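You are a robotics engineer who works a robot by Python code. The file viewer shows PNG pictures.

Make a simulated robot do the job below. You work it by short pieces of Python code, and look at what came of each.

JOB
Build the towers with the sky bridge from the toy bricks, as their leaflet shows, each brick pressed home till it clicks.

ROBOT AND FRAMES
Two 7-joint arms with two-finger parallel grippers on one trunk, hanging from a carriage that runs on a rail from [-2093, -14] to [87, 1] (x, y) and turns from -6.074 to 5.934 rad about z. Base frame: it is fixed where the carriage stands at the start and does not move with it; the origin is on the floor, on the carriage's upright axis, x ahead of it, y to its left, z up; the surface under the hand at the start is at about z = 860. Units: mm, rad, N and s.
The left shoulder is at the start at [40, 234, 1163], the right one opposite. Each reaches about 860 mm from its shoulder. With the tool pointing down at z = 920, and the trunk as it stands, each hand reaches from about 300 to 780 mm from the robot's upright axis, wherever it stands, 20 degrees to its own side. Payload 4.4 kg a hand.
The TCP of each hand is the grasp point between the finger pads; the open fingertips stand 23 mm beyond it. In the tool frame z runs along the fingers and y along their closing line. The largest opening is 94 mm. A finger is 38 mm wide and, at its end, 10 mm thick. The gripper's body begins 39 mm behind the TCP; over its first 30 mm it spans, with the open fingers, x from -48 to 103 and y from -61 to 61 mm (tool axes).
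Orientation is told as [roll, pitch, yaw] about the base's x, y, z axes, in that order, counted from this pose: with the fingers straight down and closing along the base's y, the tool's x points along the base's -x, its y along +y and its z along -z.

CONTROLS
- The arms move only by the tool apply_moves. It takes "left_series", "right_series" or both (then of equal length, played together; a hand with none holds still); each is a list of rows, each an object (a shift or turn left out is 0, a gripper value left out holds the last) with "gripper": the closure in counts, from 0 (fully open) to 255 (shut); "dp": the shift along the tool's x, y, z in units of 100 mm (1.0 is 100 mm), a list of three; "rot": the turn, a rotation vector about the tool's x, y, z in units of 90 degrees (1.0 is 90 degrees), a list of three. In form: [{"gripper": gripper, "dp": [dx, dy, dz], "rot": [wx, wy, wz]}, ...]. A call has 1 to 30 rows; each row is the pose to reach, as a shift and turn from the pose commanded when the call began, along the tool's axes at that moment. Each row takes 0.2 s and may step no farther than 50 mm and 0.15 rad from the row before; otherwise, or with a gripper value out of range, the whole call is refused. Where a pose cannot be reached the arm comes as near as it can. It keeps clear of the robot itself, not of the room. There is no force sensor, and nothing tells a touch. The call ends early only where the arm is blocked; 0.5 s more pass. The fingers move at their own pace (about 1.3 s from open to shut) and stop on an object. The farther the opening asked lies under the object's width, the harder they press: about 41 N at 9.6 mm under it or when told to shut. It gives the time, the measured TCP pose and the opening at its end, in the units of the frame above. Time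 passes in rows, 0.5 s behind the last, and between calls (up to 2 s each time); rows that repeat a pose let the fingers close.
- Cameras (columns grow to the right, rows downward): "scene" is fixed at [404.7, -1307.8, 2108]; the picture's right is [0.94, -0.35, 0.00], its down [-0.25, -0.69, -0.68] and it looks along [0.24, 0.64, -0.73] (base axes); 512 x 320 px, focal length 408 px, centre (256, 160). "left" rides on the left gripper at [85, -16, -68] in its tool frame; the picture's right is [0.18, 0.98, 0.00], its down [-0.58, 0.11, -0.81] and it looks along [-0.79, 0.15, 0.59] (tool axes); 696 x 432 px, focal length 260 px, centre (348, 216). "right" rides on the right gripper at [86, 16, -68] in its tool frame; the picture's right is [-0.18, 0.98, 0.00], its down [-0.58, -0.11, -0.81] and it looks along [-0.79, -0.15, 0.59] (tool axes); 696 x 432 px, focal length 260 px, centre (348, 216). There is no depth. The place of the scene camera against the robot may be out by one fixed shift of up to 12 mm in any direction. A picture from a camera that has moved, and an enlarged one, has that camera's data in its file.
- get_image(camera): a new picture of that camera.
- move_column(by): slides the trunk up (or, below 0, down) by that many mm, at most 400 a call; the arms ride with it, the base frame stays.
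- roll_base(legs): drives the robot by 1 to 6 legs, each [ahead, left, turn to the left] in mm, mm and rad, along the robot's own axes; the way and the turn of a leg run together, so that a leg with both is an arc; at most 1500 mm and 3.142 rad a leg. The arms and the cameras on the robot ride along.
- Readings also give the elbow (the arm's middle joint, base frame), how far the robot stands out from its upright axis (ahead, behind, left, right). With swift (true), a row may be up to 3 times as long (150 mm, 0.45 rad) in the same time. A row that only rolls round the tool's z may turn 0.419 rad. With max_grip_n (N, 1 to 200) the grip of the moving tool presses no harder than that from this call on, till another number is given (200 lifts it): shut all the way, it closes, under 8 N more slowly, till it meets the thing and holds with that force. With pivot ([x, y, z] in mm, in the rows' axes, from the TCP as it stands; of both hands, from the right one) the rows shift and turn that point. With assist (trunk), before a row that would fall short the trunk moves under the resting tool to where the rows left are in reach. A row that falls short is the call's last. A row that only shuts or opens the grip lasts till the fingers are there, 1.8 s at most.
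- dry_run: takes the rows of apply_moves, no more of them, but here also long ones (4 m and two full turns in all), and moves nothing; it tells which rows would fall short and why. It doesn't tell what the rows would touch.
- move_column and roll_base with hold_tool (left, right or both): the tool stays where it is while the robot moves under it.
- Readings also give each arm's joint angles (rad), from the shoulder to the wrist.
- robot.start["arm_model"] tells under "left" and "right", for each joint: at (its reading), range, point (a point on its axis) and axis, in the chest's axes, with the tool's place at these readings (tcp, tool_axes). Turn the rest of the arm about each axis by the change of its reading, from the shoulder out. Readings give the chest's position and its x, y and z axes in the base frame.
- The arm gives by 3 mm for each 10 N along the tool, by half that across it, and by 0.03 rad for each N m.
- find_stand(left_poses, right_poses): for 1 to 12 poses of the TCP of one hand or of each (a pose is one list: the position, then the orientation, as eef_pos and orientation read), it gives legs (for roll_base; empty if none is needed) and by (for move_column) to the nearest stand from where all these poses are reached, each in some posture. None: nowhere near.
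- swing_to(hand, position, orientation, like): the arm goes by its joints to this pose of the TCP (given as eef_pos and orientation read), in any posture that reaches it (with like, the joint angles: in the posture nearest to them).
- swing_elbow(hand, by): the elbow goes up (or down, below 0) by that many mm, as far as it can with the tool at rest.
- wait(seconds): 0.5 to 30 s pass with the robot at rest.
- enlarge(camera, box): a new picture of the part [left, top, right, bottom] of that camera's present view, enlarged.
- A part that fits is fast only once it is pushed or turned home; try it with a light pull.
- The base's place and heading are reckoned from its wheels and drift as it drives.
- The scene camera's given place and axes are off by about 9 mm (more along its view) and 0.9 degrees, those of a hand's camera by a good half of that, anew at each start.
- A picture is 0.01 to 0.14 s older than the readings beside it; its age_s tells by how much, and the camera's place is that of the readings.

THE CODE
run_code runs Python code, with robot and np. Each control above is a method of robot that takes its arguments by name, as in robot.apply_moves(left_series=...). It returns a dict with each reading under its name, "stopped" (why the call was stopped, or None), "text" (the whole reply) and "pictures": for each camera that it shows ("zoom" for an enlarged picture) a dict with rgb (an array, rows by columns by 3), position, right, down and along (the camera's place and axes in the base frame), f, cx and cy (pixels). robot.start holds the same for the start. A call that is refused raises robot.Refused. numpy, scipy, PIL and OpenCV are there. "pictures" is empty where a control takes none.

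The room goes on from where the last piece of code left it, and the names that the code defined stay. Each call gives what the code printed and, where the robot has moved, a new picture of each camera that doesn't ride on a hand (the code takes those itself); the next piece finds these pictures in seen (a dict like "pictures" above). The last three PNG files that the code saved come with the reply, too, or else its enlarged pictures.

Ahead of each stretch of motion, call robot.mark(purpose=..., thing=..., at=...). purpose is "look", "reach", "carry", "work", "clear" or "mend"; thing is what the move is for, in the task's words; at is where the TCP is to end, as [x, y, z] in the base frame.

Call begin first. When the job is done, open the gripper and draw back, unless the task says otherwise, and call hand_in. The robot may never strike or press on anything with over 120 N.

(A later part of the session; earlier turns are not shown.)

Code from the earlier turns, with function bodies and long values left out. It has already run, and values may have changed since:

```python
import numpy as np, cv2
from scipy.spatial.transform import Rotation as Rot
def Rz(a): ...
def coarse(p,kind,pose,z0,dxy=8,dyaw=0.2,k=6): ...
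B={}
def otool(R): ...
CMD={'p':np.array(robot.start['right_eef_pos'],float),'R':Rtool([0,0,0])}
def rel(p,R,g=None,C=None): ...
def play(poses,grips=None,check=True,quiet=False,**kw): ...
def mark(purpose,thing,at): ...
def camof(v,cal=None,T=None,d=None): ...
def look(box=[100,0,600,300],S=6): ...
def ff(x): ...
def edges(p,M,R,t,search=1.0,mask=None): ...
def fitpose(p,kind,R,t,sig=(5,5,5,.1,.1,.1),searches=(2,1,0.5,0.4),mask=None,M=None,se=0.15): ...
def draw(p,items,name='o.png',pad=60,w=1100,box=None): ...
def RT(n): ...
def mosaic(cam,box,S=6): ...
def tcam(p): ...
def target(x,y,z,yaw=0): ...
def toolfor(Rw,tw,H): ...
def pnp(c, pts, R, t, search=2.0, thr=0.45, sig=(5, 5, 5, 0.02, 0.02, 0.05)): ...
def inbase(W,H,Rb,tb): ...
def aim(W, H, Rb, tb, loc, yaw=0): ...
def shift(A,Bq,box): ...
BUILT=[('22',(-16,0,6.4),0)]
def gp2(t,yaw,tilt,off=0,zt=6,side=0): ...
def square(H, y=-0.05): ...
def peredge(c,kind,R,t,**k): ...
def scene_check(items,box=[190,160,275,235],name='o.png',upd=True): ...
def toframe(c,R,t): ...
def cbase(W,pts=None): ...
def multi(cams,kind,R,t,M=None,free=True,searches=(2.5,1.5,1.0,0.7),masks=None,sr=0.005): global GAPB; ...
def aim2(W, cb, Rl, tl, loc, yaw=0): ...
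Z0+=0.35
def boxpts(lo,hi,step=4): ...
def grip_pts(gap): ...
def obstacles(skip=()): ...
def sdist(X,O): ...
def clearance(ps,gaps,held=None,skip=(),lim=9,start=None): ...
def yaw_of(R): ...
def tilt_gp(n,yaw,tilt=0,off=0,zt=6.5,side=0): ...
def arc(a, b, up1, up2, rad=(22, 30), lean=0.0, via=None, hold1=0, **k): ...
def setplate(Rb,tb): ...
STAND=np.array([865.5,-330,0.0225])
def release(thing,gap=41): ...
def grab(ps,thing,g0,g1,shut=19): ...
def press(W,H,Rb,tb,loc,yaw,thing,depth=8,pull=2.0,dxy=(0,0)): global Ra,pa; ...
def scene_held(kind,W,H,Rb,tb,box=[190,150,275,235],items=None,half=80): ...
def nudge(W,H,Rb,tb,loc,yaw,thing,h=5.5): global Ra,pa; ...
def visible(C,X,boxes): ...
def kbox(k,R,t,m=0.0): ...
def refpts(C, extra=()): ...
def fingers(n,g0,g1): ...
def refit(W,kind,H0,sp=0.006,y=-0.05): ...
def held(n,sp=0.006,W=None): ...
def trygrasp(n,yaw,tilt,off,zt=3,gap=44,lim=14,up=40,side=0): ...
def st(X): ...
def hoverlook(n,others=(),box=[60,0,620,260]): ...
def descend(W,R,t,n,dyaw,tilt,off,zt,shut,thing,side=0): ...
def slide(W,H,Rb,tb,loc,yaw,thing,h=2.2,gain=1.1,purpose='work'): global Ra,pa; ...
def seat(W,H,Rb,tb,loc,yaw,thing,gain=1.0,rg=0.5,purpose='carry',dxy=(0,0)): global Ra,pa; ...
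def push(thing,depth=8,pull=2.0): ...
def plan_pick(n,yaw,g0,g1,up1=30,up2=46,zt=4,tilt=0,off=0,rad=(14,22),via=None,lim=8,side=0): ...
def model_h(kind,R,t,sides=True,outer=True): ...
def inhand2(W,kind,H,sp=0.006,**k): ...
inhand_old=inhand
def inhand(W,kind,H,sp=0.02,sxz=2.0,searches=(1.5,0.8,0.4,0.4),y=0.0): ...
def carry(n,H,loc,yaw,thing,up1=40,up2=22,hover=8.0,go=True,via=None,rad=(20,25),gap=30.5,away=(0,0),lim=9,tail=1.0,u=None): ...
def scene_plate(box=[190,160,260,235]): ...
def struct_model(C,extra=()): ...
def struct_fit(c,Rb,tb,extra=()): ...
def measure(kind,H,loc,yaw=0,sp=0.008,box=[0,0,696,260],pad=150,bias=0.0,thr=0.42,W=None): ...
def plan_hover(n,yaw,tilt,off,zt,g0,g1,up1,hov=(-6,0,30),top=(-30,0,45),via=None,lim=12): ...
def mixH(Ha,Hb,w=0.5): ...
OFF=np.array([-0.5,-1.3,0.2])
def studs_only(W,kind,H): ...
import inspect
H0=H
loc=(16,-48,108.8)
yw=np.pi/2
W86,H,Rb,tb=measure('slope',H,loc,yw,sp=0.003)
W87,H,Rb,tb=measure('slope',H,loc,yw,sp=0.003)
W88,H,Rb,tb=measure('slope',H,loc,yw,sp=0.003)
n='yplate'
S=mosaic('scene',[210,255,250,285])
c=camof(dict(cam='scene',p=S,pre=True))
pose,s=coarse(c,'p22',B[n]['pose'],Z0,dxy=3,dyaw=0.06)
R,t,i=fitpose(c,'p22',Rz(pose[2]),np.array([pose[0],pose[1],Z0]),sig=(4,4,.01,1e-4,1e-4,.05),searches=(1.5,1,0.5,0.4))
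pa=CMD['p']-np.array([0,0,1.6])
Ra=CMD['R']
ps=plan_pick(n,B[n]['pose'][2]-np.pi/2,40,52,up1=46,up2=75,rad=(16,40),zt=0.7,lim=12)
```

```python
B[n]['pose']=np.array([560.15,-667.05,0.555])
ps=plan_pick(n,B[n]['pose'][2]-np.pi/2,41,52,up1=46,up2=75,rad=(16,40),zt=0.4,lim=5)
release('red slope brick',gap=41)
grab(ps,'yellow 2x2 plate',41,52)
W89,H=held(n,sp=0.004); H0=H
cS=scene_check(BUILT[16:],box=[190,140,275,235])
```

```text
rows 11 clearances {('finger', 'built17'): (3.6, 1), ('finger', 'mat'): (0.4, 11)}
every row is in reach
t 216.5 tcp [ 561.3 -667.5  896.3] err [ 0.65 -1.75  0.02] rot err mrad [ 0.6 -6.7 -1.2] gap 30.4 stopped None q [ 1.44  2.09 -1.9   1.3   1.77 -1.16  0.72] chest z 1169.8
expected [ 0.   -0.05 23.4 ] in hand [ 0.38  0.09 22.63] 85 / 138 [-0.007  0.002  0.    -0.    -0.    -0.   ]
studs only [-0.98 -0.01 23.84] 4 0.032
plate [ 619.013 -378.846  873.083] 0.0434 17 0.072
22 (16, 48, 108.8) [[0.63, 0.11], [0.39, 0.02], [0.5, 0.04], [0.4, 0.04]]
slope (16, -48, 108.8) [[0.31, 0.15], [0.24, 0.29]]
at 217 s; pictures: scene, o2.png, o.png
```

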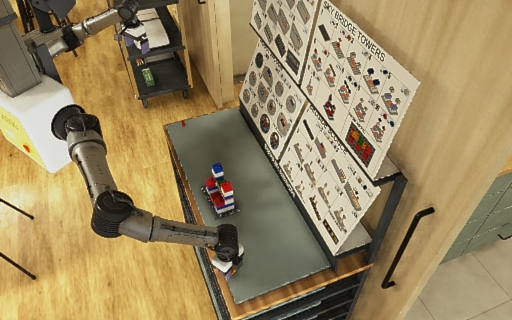

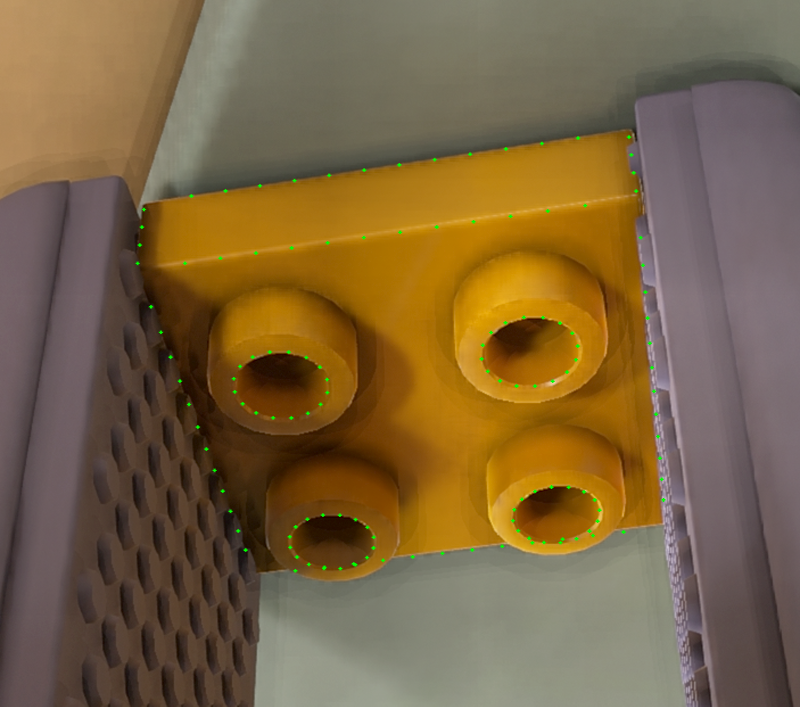

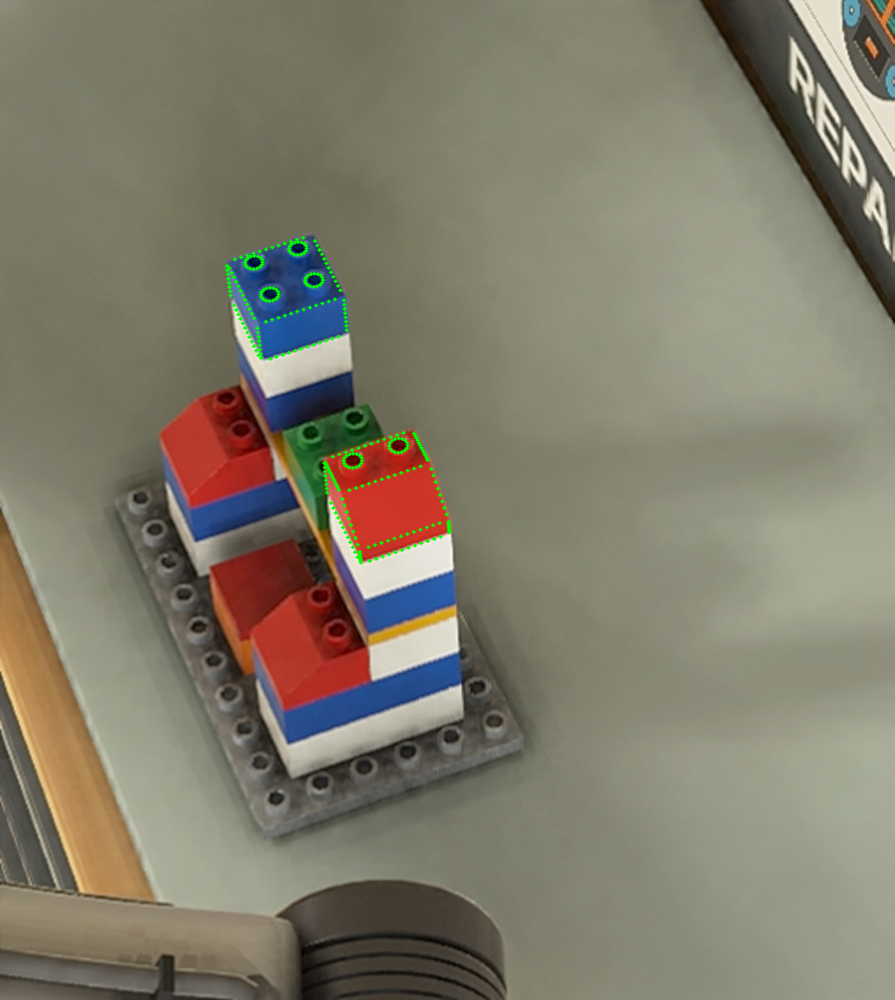

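```python
loc=(16,48,128.0)
print(H[0].round(3))
for yw in (0,np.pi/2,-np.pi/2,np.pi):
    pt,Rt=toolfor(*target(*loc,yw),H); print(yw,otool(Rt))
```

```text
[[ 0.002  1.     0.001]
 [ 1.    -0.002  0.003]
 [ 0.003  0.001 -1.   ]]
0 [ 0.003  0.001 -1.53 ]
1.5707963267948966 [0.003 0.001 0.041]
-1.5707963267948966 [ 0.003  0.001 -3.101]
3.141592653589793 [0.003 0.001 1.612]
at 217 s; pictures: none, as the robot has not moved
```

```python
yw=0
Hm=(H[0],np.array([-0.2,0.07,23.15]))
ps=carry(n,Hm,loc,yw,'yellow 2x2 plate',up1=80,up2=18,rad=(50,16),via=(596,-490,1050),go=False,gap=30.4,lim=25)
for p in ps: print(p[0].round(1),np.round(otool(p[1]),2))
print(robot.dry_run(right_series=[rel(*p) for p in ps[:30]])['text'])
```

```text
tool [ 632.767 -330.025 1024.232] [ 0.003  0.001 -1.53 ]
rows 16 clearances {('finger', 'mat'): (5.0, 0.3), ('brick', 'mat'): (4.8, 0.3), ('finger', 'built17'): (23.6, 7.7), ('finger', 'built17 studs'): (22.4, 8.3), ('brick', 'built17 studs'): (22.5, 8.3), ('finger', 'built16 studs'): (4.8, 16), ('brick', 'built16 studs'): (4.0, 16), ('finger', 'built16'): (8.1, 16), ('brick', 'built16'): (8.0, 16), ('finger', 'built15 studs'): (23.4, 16), ('brick', 'built15 studs'): (23.1, 16)}
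[ 560.6 -665.8  910.2] [ 0.    0.   -1.02]
[ 560.8 -665.   936.6] [ 0.    0.   -1.02]
[ 564.1 -648.5  971.2] [ 0.    0.   -1.03]
[ 571.  -614.3  997. ] [ 0.    0.   -1.09]
[ 578.9 -575.  1014.3] [ 0.    0.   -1.15]
[ 586.9 -535.4 1030.8] [ 0.    0.   -1.21]
[ 595.5 -494.4 1042.9] [ 0.    0.   -1.27]
[ 604.8 -452.3 1049.6] [ 0.    0.   -1.34]
[ 614.5 -409.8 1051.7] [ 0.    0.   -1.42]
[ 623.3 -371.8 1052.5] [ 0.    0.   -1.49]
[ 629.2 -346.5 1049.1] [ 0.    0.   -1.53]
[ 631.7 -335.5 1041. ] [ 0.    0.   -1.53]
[ 632.6 -331.6 1036.5] [ 0.    0.   -1.53]
[ 633.  -329.8 1034. ] [ 0.    0.   -1.53]
[ 633.2 -329.  1032.7] [ 0.    0.   -1.53]
[ 633.3 -328.7 1032. ] [ 0.    0.   -1.53]
every row is in reach
at 217 s; pictures: scene
```

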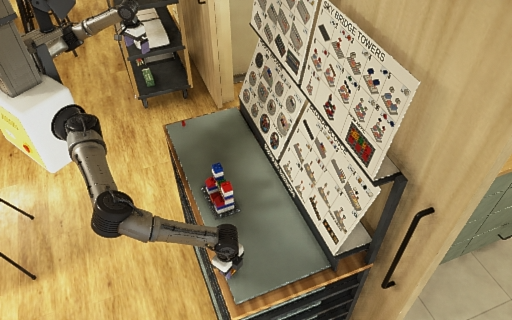

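```python
ps=carry(n,Hm,loc,yw,'yellow 2x2 plate',up1=80,up2=18,rad=(50,16),via=(596,-490,1050),go=True,gap=30.4,lim=3)
W90,H,Rb,tb=measure('p22',H,loc,yw,sp=0.004)
out,d=scene_held('p22',W90,H,Rb,tb,box=[190,130,275,235],half=110)
print(d)
for Hx in (H0,H,Hm): print(inbase(W90,Hx,Rb,tb)[0]-loc)
```

```text
tool [ 632.767 -330.025 1024.232] [ 0.003  0.001 -1.53 ]
rows 16 clearances {}
t 220.1 tcp [ 633.8 -330.2 1031.7] err [ 0.53 -1.47 -0.33] rot err mrad [ 3.3 -4.7  1.8] gap 30.3 stopped None q [ 1.15  1.87 -1.18  2.04  1.67 -1.5   2.27] chest z 1167.4
plate [ 620.7 -378.7  873.4] [0.003 0.001 0.045] studs 18 edges 443 / 671 sd [0.034 0.028 0.045]
in hand [ 0.22  0.13 22.68] shift [-0.159  0.04   0.049 -0.001 -0.001  0.001] 98 / 139 sd [0.047 0.24  0.217]
BRICK - TARGET [-0.83 -0.19  7.71] [-0.    -0.005 -0.001] (by studs [-0.87 -0.68  7.46] ) pic tcp-cmd [ 0.4 -2.3 -0.1]
scene plate [ 619.07 -378.9   873.08] 17 0.046
farther along the hand camera ray by [ 0.01 -0.  ]
[-0.1   -0.689 -0.718]
[-0.87  -0.034  7.754]
[-0.83  -0.193  7.705]
[-0.886 -0.612  7.235]
at 220 s; pictures: scene, o.png, o2.png
```

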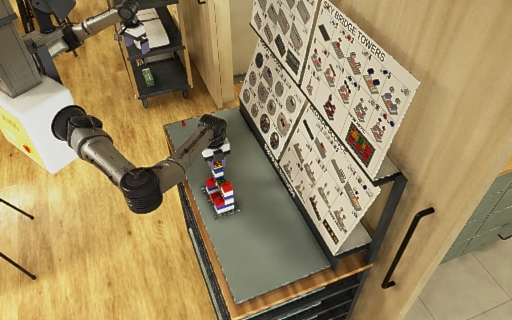

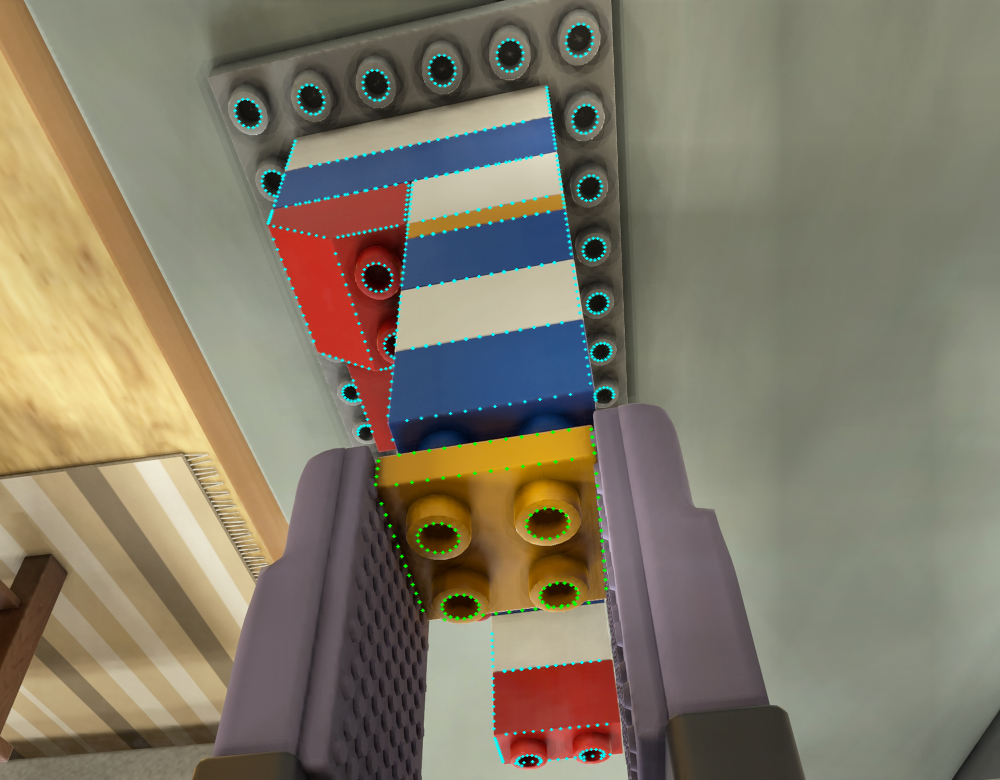

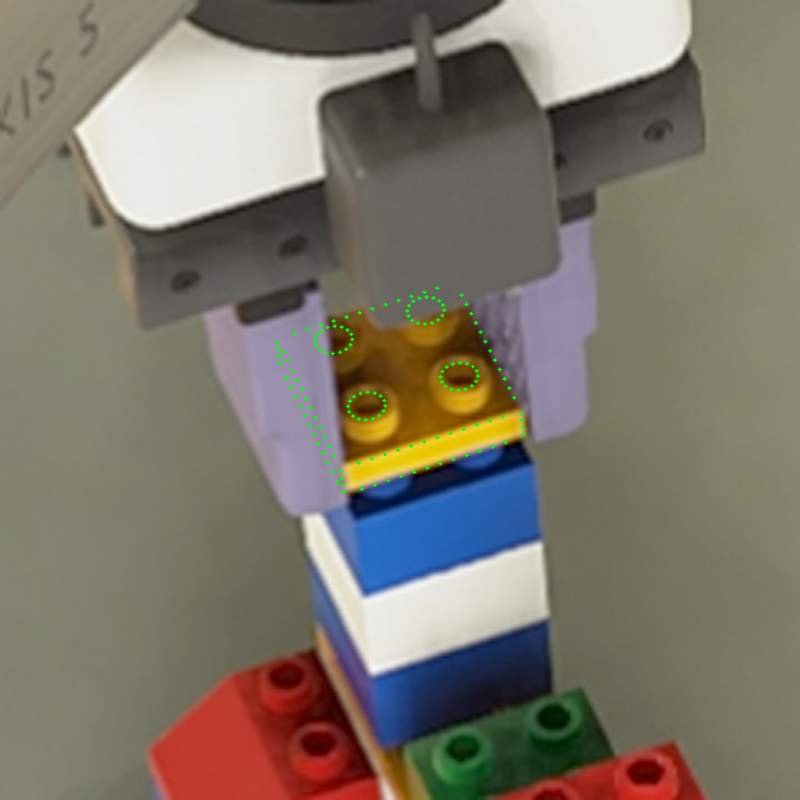

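```python
seat(W90,H,Rb,tb,loc,yw,'yellow 2x2 plate',gain=0.9,dxy=(0.05,-0.05))
W91,H,Rb,tb=measure('p22',H,loc,yw,sp=0.004)
```

```text
correction [ 0.83  0.18 -7.71]
t 221.2 tcp [ 633.4 -330.9 1027.2] err [-0.7  -2.36  0.67] rot err mrad [ 3.2 -7.   1.3] gap 30.3 stopped None q [ 1.14  1.87 -1.19  2.04  1.67 -1.49  2.27] chest z 1167.5
plate [ 620.4 -379.4  872.8] [0.003 0.001 0.044] studs 14 edges 419 / 623 sd [0.037 0.028 0.05 ]
in hand [ 0.1   0.13 22.77] shift [-0.116  0.003  0.092 -0.    -0.001  0.   ] 94 / 139 sd [0.048 0.243 0.221]
BRICK - TARGET [-0.55  0.46  4.14] [-0.002 -0.005 -0.001] (by studs [-0.55  0.36  3.32] ) pic tcp-cmd [-0.6 -2.4  1.3]
at 221 s; pictures: scene, o.png
```

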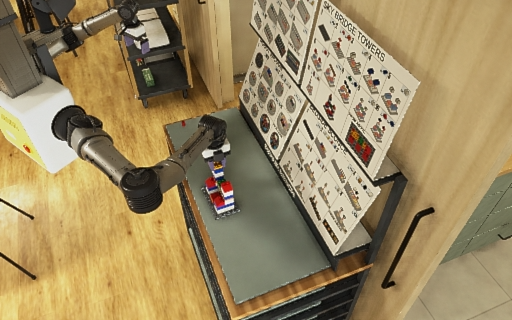

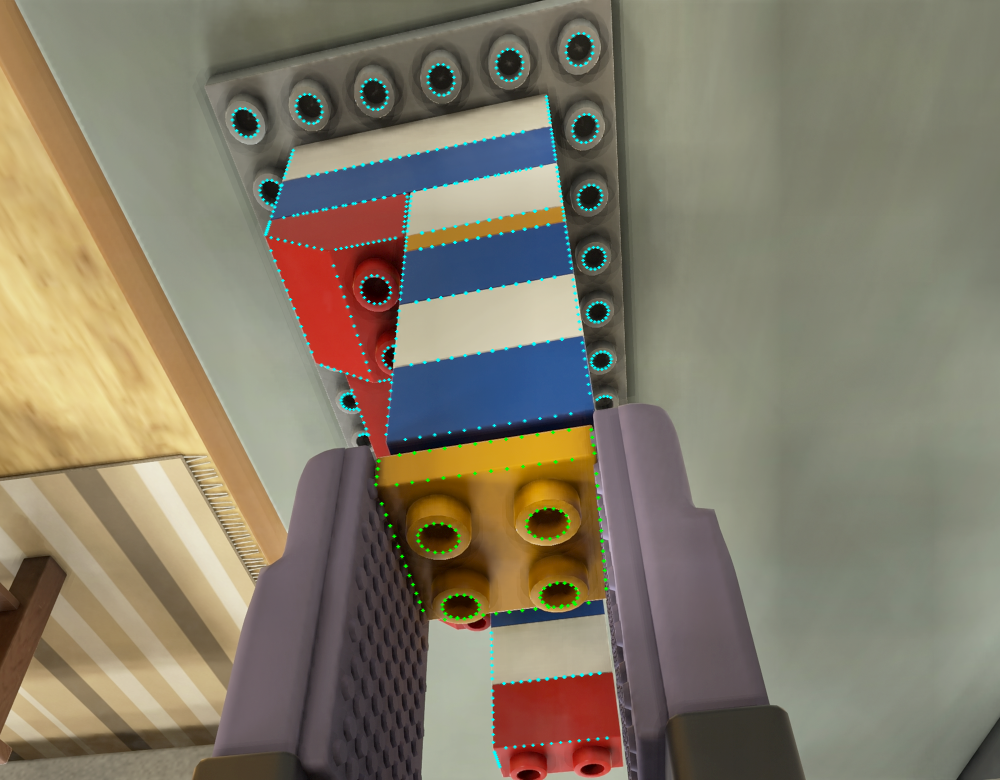

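```python
out,d=scene_held('p22',W91,H,Rb,tb,box=[190,130,275,235],half=70)
W91b,Hb,Rb2,tb2=measure('p22',H,loc,yw,sp=0.004)
```

```text
scene plate [ 619.07 -378.89  873.08] 17 0.047
farther along the hand camera ray by [ 0.01 -1.04  0.01]
plate [ 620.4 -379.4  872.8] [0.003 0.001 0.044] studs 14 edges 422 / 623 sd [0.036 0.028 0.05 ]
in hand [ 0.1   0.13 22.78] shift [-0.004 -0.002  0.003 -0.    -0.001 -0.   ] 95 / 139 sd [0.048 0.241 0.219]
BRICK - TARGET [-0.55  0.45  4.14] [-0.002 -0.005 -0.001] (by studs [-0.56  0.36  3.32] ) pic tcp-cmd [-0.6 -2.4  1.3]
at 221 s; pictures: o2.png, o.png
```

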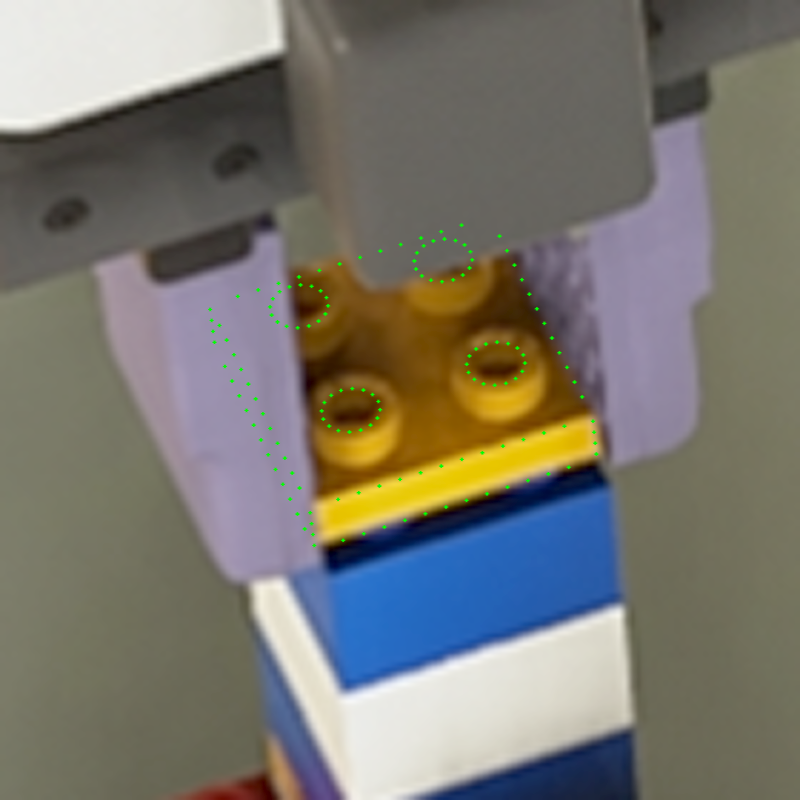

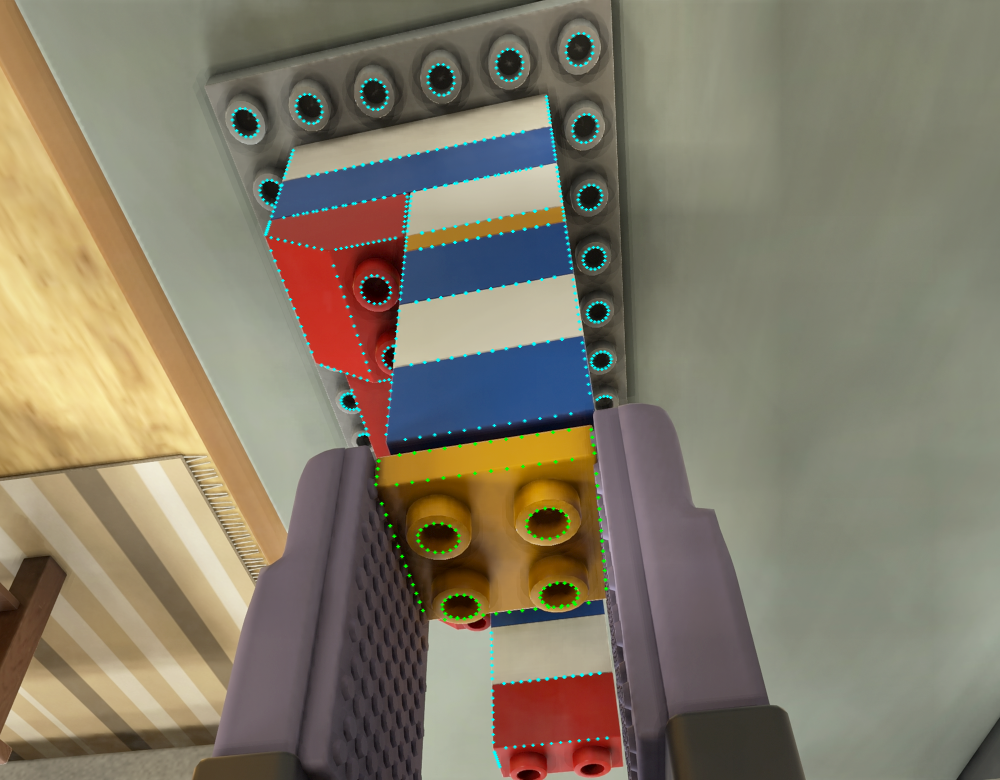

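```python
R0b,_=RT('base'); pa=pa+R0b@np.array([0.65,-0.5,0])
mark('carry','yellow 2x2 plate',pa+OFF); play([(pa+[0,0,5.8],Ra)])
W92,H,Rb,tb=measure('p22',H,loc,yw,sp=0.004)
```

```text
t 221.7 tcp [ 633.5 -330.9 1029.7] err [-1.27 -1.89 -0.43] rot err mrad [ 3.2 -7.   1.3] gap 30.3 stopped None q [ 1.15  1.87 -1.18  2.04  1.67 -1.49  2.27] chest z 1167.4
plate [ 620.4 -378.6  873.4] [0.002 0.    0.045] studs 18 edges 426 / 649 sd [0.033 0.029 0.053]
in hand [ 0.11  0.13 22.77] shift [ 0.01  -0.003 -0.005 -0.    -0.001 -0.   ] 95 / 139 sd [0.047 0.237 0.215]
BRICK - TARGET [-0.16 -0.04  6.38] [-0.002 -0.005 -0.   ] (by studs [-0.22 -0.48  6.09] ) pic tcp-cmd [-1.  -1.4  0.6]
at 222 s; pictures: scene, o.png
```

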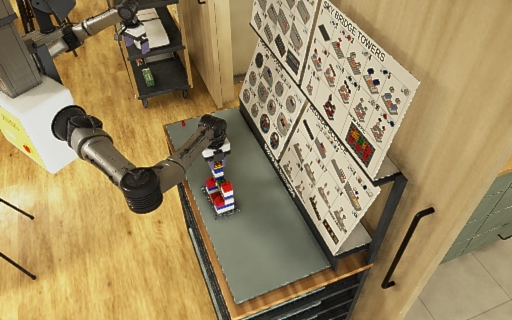

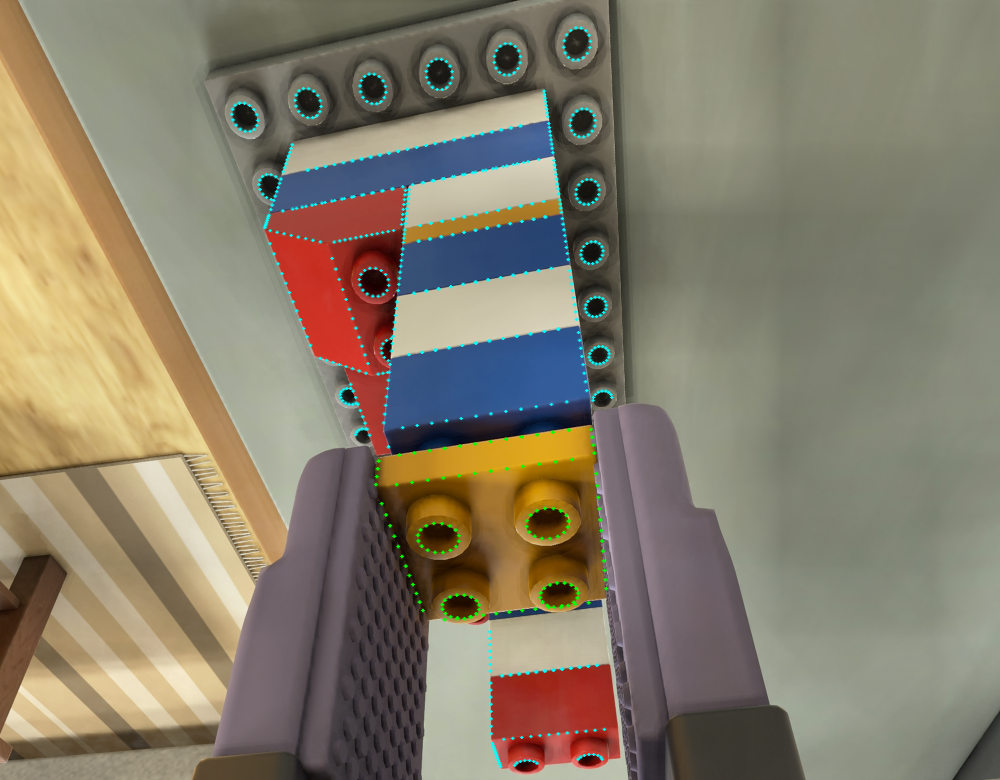

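```python
pa=pa+R0b@np.array([0.35,-0.2,0])+[0,0,-0.5]
mark('carry','yellow 2x2 plate',pa+OFF); play([(pa+[0,0,4.2],Ra),(pa+[0,0,2.2],Ra)])
W93,H,Rb,tb=measure('p22',H,loc,yw,sp=0.004)
```

```text
t 222.4 tcp [ 635.  -331.6 1026.7] err [-0.13 -2.4   0.67] rot err mrad [ 3.2 -7.   1.3] gap 30.3 stopped None q [ 1.14  1.87 -1.19  2.04  1.66 -1.48  2.27] chest z 1167.4
plate [ 621.2 -379.8  873.5] [ 0.002 -0.001  0.045] studs 15 edges 425 / 623 sd [0.035 0.028 0.05 ]
in hand [ 0.    0.13 22.86] shift [-0.11   0.001  0.091 -0.    -0.     0.   ] 96 / 139 sd [0.047 0.231 0.208]
BRICK - TARGET [ 0.22 -0.62  3.34] [-0.003 -0.005 -0.003] (by studs [ 0.08 -0.97  2.74] ) pic tcp-cmd [-0.4 -2.9  1.8]
at 222 s; pictures: scene, o.png
```

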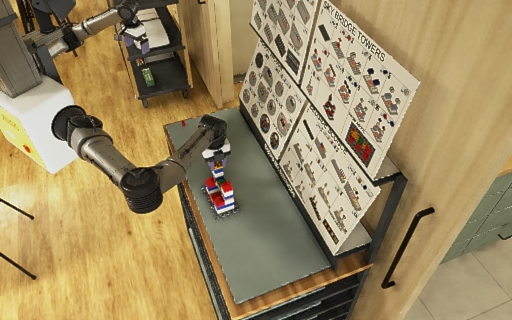

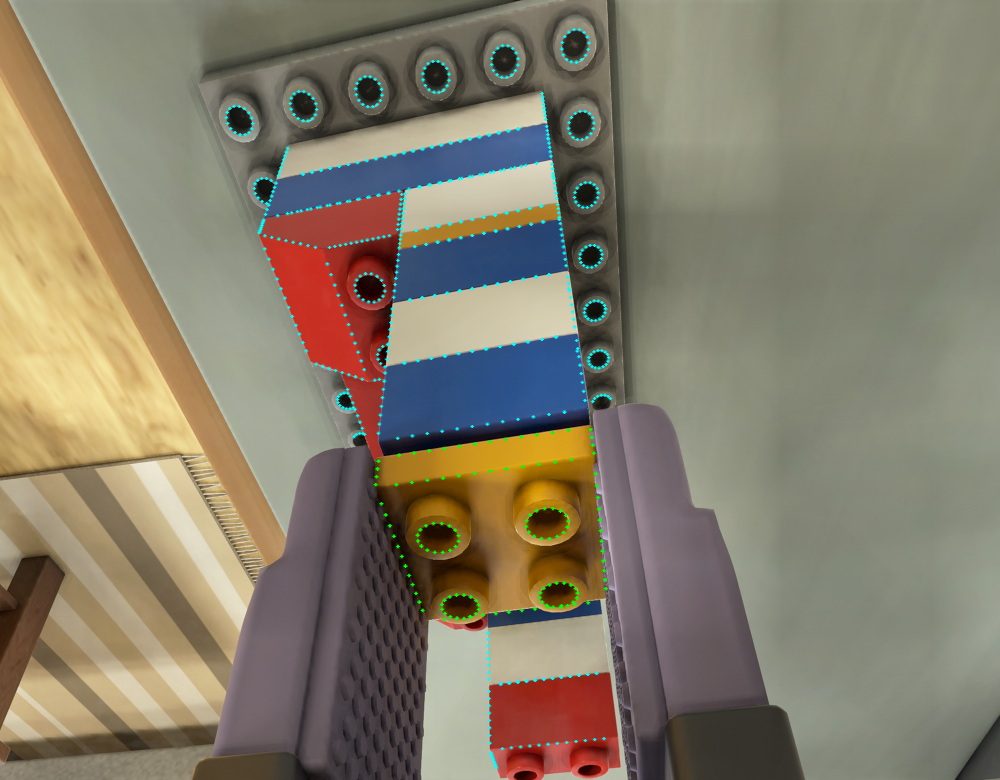

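```python
out,d=scene_held('p22',W93,H,Rb,tb,box=[190,130,275,235],half=70)
```

```text
scene plate [ 619.17 -378.79  873.08] 17 0.09
farther along the hand camera ray by []
at 222 s; pictures: o2.png
```

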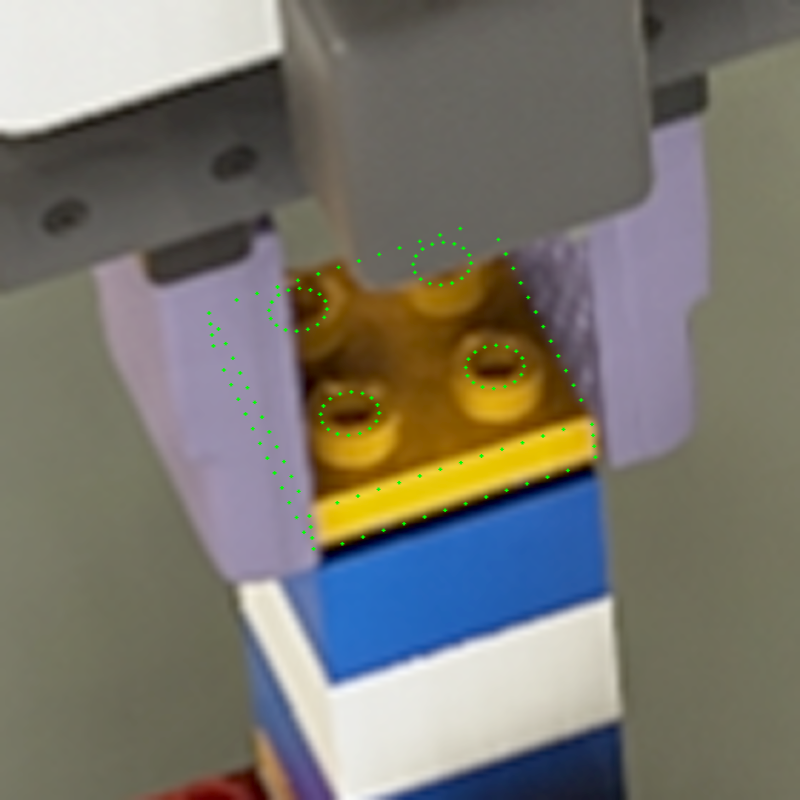

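```python
pa=pa+[0,0,0.3]
push('yellow 2x2 plate',depth=9,pull=2.8)
W94,H,Rb,tb=measure('p22',H,loc,yw,sp=0.004)
out,d=scene_held('p22',W94,H,Rb,tb,box=[190,130,275,235],half=70)
```

```text
t 223.9 tcp [ 634.2 -331.6 1025.9] err [-0.93 -2.4  -1.03] rot err mrad [ 3.  -3.   1.3] gap 30.3 stopped None q [ 1.14  1.87 -1.18  2.03  1.67 -1.48  2.26] chest z 1167.2
plate [ 621.1 -377.4  874.7] [ 0.016 -0.002  0.043] studs 14 edges 433 / 633 sd [0.036 0.03  0.042]
in hand [ 0.13  0.13 22.75] shift [ 0.126  0.003 -0.108 -0.    -0.     0.   ] 96 / 139 sd [0.048 0.234 0.213]
BRICK - TARGET [ 0.27 -0.57 -0.07] [-0.016 -0.001  0.002] (by studs [ 0.25 -1.14 -0.38] ) pic tcp-cmd [-0.2 -2.4 -0.8]
scene plate [ 619.34 -379.32  873.08] 1 0.0
farther along the hand camera ray by []
at 224 s; pictures: scene, o.png, o2.png
```

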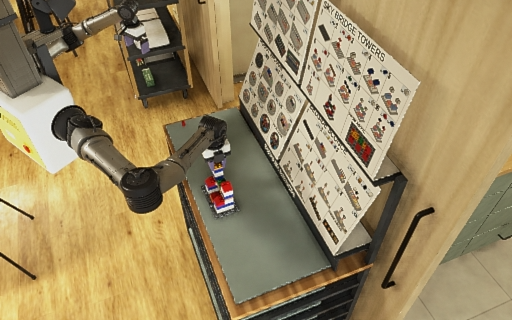

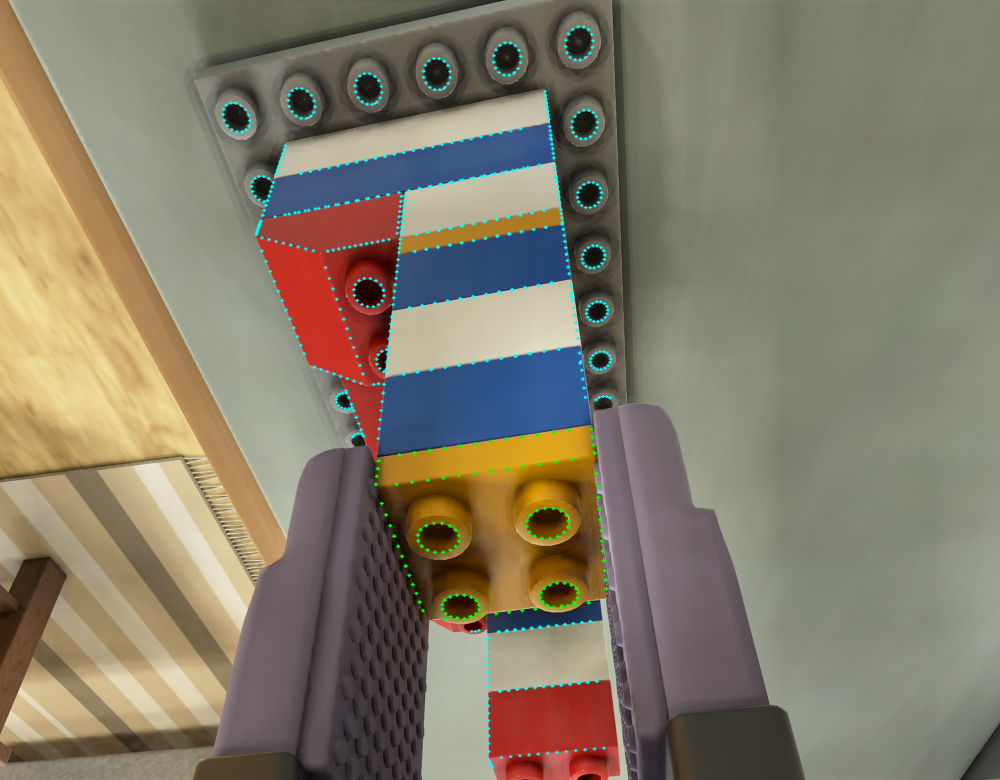

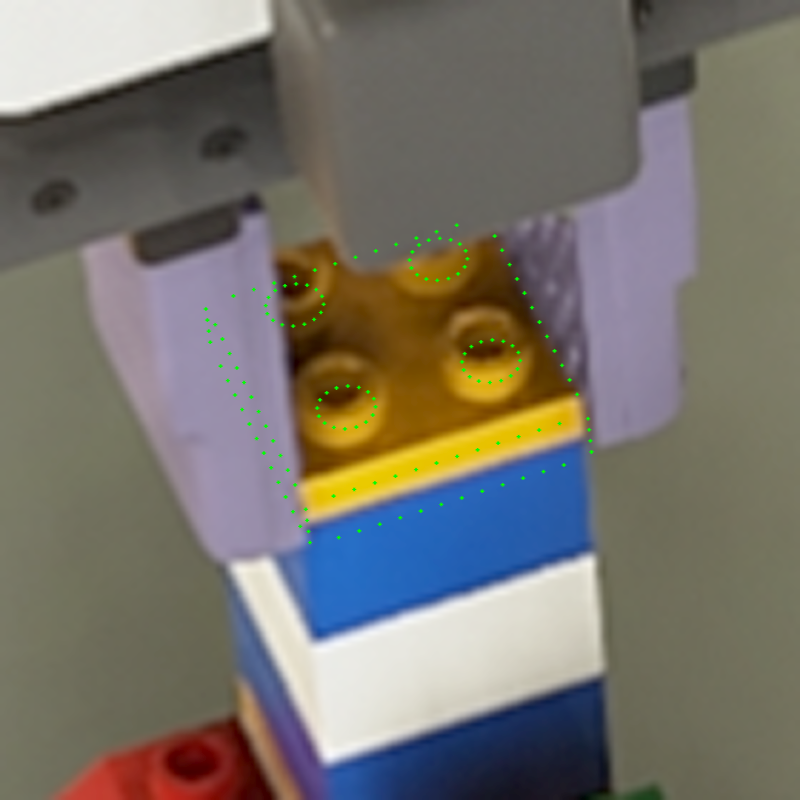

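```python
BUILT.append(('p22',loc,0))
n='round'
S=mosaic('scene',[168,110,200,134]); c=camof(dict(cam='scene',p=S,pre=True))
R,t=RT(n)
draw(c,[('round',R,t,(0,255,0))],name='o2.png',box=(0,0,S['rgb'].shape[1],S['rgb'].shape[0]),w=900)
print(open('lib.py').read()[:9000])
```

```text
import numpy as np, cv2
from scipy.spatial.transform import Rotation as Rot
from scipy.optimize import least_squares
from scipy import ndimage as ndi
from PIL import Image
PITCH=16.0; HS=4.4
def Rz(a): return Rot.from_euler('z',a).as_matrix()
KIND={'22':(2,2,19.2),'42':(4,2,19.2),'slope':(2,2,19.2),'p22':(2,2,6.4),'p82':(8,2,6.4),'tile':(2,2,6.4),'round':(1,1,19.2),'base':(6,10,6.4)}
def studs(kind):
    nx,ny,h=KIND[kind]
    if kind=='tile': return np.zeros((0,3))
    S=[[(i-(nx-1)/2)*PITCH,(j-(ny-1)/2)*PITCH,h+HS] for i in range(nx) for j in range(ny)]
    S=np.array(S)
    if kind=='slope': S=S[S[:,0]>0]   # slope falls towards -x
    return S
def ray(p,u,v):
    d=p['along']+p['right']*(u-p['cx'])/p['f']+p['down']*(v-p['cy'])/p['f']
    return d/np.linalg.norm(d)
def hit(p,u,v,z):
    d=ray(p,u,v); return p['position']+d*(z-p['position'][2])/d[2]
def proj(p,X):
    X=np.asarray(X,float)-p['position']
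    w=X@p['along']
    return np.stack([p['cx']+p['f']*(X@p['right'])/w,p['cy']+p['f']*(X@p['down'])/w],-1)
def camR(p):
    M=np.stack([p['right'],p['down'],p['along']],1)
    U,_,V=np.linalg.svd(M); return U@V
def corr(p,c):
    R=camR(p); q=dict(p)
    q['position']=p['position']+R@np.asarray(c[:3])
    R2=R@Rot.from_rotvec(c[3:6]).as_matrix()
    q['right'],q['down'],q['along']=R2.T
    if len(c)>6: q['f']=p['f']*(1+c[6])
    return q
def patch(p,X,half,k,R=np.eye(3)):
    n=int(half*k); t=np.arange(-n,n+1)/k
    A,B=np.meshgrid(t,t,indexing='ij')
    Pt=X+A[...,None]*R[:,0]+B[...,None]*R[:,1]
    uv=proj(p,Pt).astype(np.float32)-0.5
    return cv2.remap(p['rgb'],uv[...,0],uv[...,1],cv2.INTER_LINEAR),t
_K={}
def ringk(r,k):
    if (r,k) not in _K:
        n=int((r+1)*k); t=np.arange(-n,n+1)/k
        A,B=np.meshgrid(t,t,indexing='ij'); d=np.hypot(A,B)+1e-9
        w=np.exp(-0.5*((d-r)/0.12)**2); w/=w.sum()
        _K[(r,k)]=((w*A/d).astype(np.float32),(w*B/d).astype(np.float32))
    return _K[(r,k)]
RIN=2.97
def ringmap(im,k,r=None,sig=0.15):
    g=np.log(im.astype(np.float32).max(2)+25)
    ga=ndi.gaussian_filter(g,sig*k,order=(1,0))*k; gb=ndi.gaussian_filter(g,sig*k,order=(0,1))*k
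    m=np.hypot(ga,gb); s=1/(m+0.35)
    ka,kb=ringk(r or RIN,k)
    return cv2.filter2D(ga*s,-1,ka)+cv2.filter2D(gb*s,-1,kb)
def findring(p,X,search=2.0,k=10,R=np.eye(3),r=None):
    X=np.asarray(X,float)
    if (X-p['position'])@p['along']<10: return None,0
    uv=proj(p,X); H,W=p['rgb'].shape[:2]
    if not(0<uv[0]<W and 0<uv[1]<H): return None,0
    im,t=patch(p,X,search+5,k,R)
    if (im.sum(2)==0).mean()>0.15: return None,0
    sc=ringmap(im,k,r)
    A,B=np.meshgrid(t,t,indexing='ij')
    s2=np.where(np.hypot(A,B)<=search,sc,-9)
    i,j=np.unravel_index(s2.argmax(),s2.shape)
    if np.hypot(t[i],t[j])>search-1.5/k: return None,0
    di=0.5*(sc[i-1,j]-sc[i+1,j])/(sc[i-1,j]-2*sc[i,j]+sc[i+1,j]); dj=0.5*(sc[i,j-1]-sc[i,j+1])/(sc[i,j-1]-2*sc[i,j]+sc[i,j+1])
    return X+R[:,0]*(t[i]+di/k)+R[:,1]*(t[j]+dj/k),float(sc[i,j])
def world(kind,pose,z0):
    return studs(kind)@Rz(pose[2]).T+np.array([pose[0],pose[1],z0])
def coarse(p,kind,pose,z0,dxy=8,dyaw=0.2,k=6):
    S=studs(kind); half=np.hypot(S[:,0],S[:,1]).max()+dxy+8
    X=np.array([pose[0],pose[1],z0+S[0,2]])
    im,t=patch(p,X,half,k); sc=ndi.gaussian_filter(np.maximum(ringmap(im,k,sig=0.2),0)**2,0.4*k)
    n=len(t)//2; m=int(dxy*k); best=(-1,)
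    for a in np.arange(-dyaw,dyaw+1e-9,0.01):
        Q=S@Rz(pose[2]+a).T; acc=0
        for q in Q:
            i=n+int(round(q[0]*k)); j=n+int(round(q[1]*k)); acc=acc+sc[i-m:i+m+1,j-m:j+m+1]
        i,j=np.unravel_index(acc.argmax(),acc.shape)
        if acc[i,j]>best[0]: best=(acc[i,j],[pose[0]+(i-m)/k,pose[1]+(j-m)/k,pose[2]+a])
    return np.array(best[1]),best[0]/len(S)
at 224 s; pictures: o2.png
```

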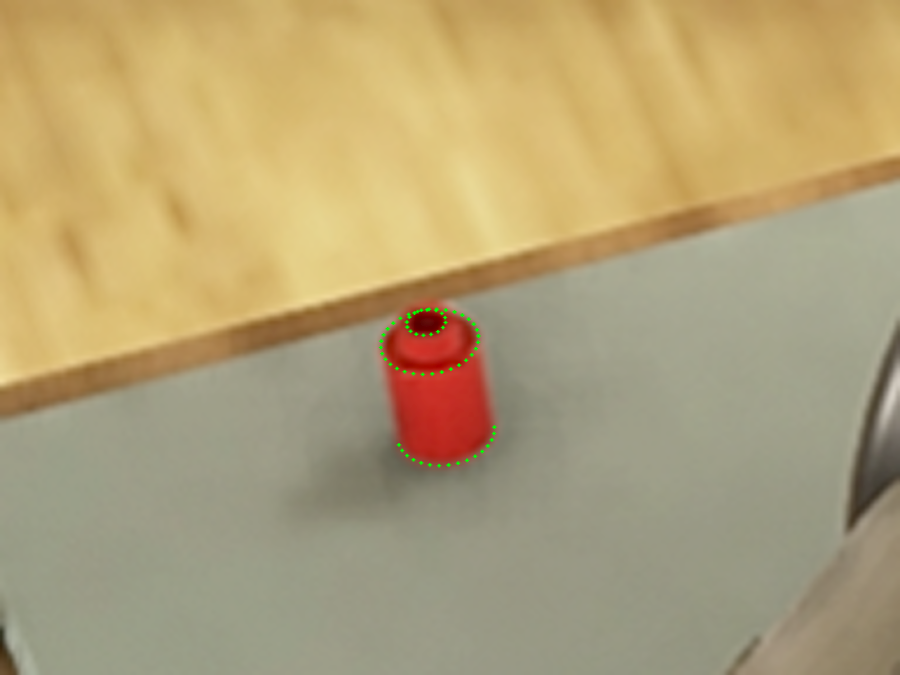

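```python
pa=CMD['p']-np.array([0,0,1.8]); Ra=CMD['R']
B[n]['pose'][2]=0
ps=plan_pick(n,-1.0,41,38,up1=34,up2=75,rad=(14,40),zt=6.6,lim=15)
for p in ps: print(p[0].round(1),np.round(otool(p[1]),2))
print(B[n], STAND)
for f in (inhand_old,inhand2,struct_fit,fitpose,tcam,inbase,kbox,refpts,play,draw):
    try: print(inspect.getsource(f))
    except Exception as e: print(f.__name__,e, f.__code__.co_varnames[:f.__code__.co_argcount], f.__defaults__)
```

```text
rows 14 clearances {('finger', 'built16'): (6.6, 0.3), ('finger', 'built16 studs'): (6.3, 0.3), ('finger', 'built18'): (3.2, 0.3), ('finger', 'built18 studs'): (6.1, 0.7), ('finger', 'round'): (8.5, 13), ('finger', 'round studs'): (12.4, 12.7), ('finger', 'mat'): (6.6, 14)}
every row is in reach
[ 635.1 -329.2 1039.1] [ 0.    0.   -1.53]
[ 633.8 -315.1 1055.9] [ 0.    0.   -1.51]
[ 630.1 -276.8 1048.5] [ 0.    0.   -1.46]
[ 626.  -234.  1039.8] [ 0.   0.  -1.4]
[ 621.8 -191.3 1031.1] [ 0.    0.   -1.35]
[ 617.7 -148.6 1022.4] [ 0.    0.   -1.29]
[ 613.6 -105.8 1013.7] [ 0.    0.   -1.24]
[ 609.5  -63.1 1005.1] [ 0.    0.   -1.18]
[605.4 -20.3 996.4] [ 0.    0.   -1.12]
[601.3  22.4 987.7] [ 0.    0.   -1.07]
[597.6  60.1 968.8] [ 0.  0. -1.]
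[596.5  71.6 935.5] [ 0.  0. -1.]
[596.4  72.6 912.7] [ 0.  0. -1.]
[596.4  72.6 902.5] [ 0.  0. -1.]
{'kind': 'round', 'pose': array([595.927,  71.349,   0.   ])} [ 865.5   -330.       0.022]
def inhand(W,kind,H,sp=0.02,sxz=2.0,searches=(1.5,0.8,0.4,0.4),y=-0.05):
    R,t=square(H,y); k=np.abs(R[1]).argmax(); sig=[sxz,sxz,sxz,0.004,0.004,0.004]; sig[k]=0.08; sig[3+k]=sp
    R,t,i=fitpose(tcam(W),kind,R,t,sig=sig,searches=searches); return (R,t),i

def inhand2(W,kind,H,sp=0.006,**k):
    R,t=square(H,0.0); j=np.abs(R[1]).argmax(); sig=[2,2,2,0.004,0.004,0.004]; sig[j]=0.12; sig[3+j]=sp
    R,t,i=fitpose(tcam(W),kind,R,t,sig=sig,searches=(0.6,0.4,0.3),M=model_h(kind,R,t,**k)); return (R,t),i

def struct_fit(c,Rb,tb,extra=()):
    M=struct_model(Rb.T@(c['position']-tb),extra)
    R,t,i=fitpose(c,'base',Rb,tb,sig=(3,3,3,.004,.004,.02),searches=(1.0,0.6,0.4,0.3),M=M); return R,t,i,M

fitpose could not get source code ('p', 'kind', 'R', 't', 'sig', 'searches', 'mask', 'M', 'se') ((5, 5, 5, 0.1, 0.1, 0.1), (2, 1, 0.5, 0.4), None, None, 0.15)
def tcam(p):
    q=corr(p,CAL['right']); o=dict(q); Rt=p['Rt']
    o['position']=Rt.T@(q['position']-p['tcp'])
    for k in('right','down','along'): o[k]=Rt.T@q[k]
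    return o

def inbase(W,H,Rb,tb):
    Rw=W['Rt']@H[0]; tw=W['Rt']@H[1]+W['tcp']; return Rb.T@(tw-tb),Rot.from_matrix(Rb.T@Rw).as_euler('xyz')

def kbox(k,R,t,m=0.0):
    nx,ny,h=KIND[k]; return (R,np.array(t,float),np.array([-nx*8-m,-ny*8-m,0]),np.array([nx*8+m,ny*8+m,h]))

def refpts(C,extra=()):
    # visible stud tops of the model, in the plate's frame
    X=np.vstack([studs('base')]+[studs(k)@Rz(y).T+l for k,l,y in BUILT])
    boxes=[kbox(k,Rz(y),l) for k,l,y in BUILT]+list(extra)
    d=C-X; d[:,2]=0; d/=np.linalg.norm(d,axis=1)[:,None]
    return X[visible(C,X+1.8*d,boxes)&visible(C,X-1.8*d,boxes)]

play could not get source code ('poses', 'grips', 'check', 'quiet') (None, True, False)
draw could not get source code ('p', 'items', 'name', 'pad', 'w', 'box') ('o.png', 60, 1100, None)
at 224 s; pictures: scene
```

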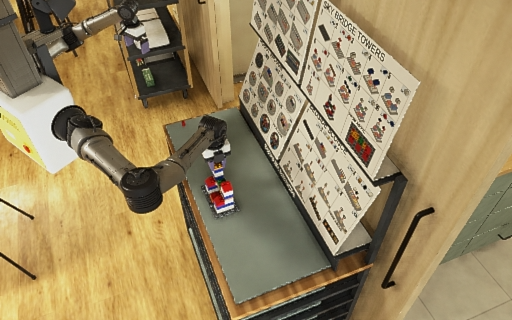

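```python
release('yellow 2x2 plate',gap=41)
grab(ps,'red round brick',41,34,shut=4)
W95=look([150,0,550,260]); tc=tcam(W95)
R,t=RT(n); Hexp=(CMD['R'].T@R,CMD['R'].T@(t-CMD['p']-OFF)); print(Hexp, W95['Rt'].T@(t-W95['tcp']))
draw(tc,[('round',*Hexp,(0,255,0))],pad=160,w=900,name='o2.png')
cS=scene_check(BUILT[17:],box=[190,130,275,235])
```

```text
t 228.6 tcp [596.2  70.1 901.2] err [-0.23 -2.55 -1.28] rot err mrad [-0.7 -6.4  2. ] gap 14.2 stopped None q [ 1.11  0.8  -1.28  1.95  1.25 -1.64  2.64] chest z 1168.4
(array([[-0.54 ,  0.841,  0.   ],
       [ 0.841,  0.54 ,  0.   ],
       [ 0.   ,  0.   , -1.   ]]), array([ 0. ,  0. , 29.6])) [ 0.512  1.423 28.622]
plate [ 618.751 -376.694  873.083] 0.0412 17 0.055
slope (16, -48, 108.8) [[0.32, 0.34], [0.39, 0.35]]
p22 (16, 48, 128.0) [[0.58, 0.47], [0.53, 0.37], [0.56, 0.36], [0.59, 0.23]]
at 229 s; pictures: scene, o2.png, o.png
```

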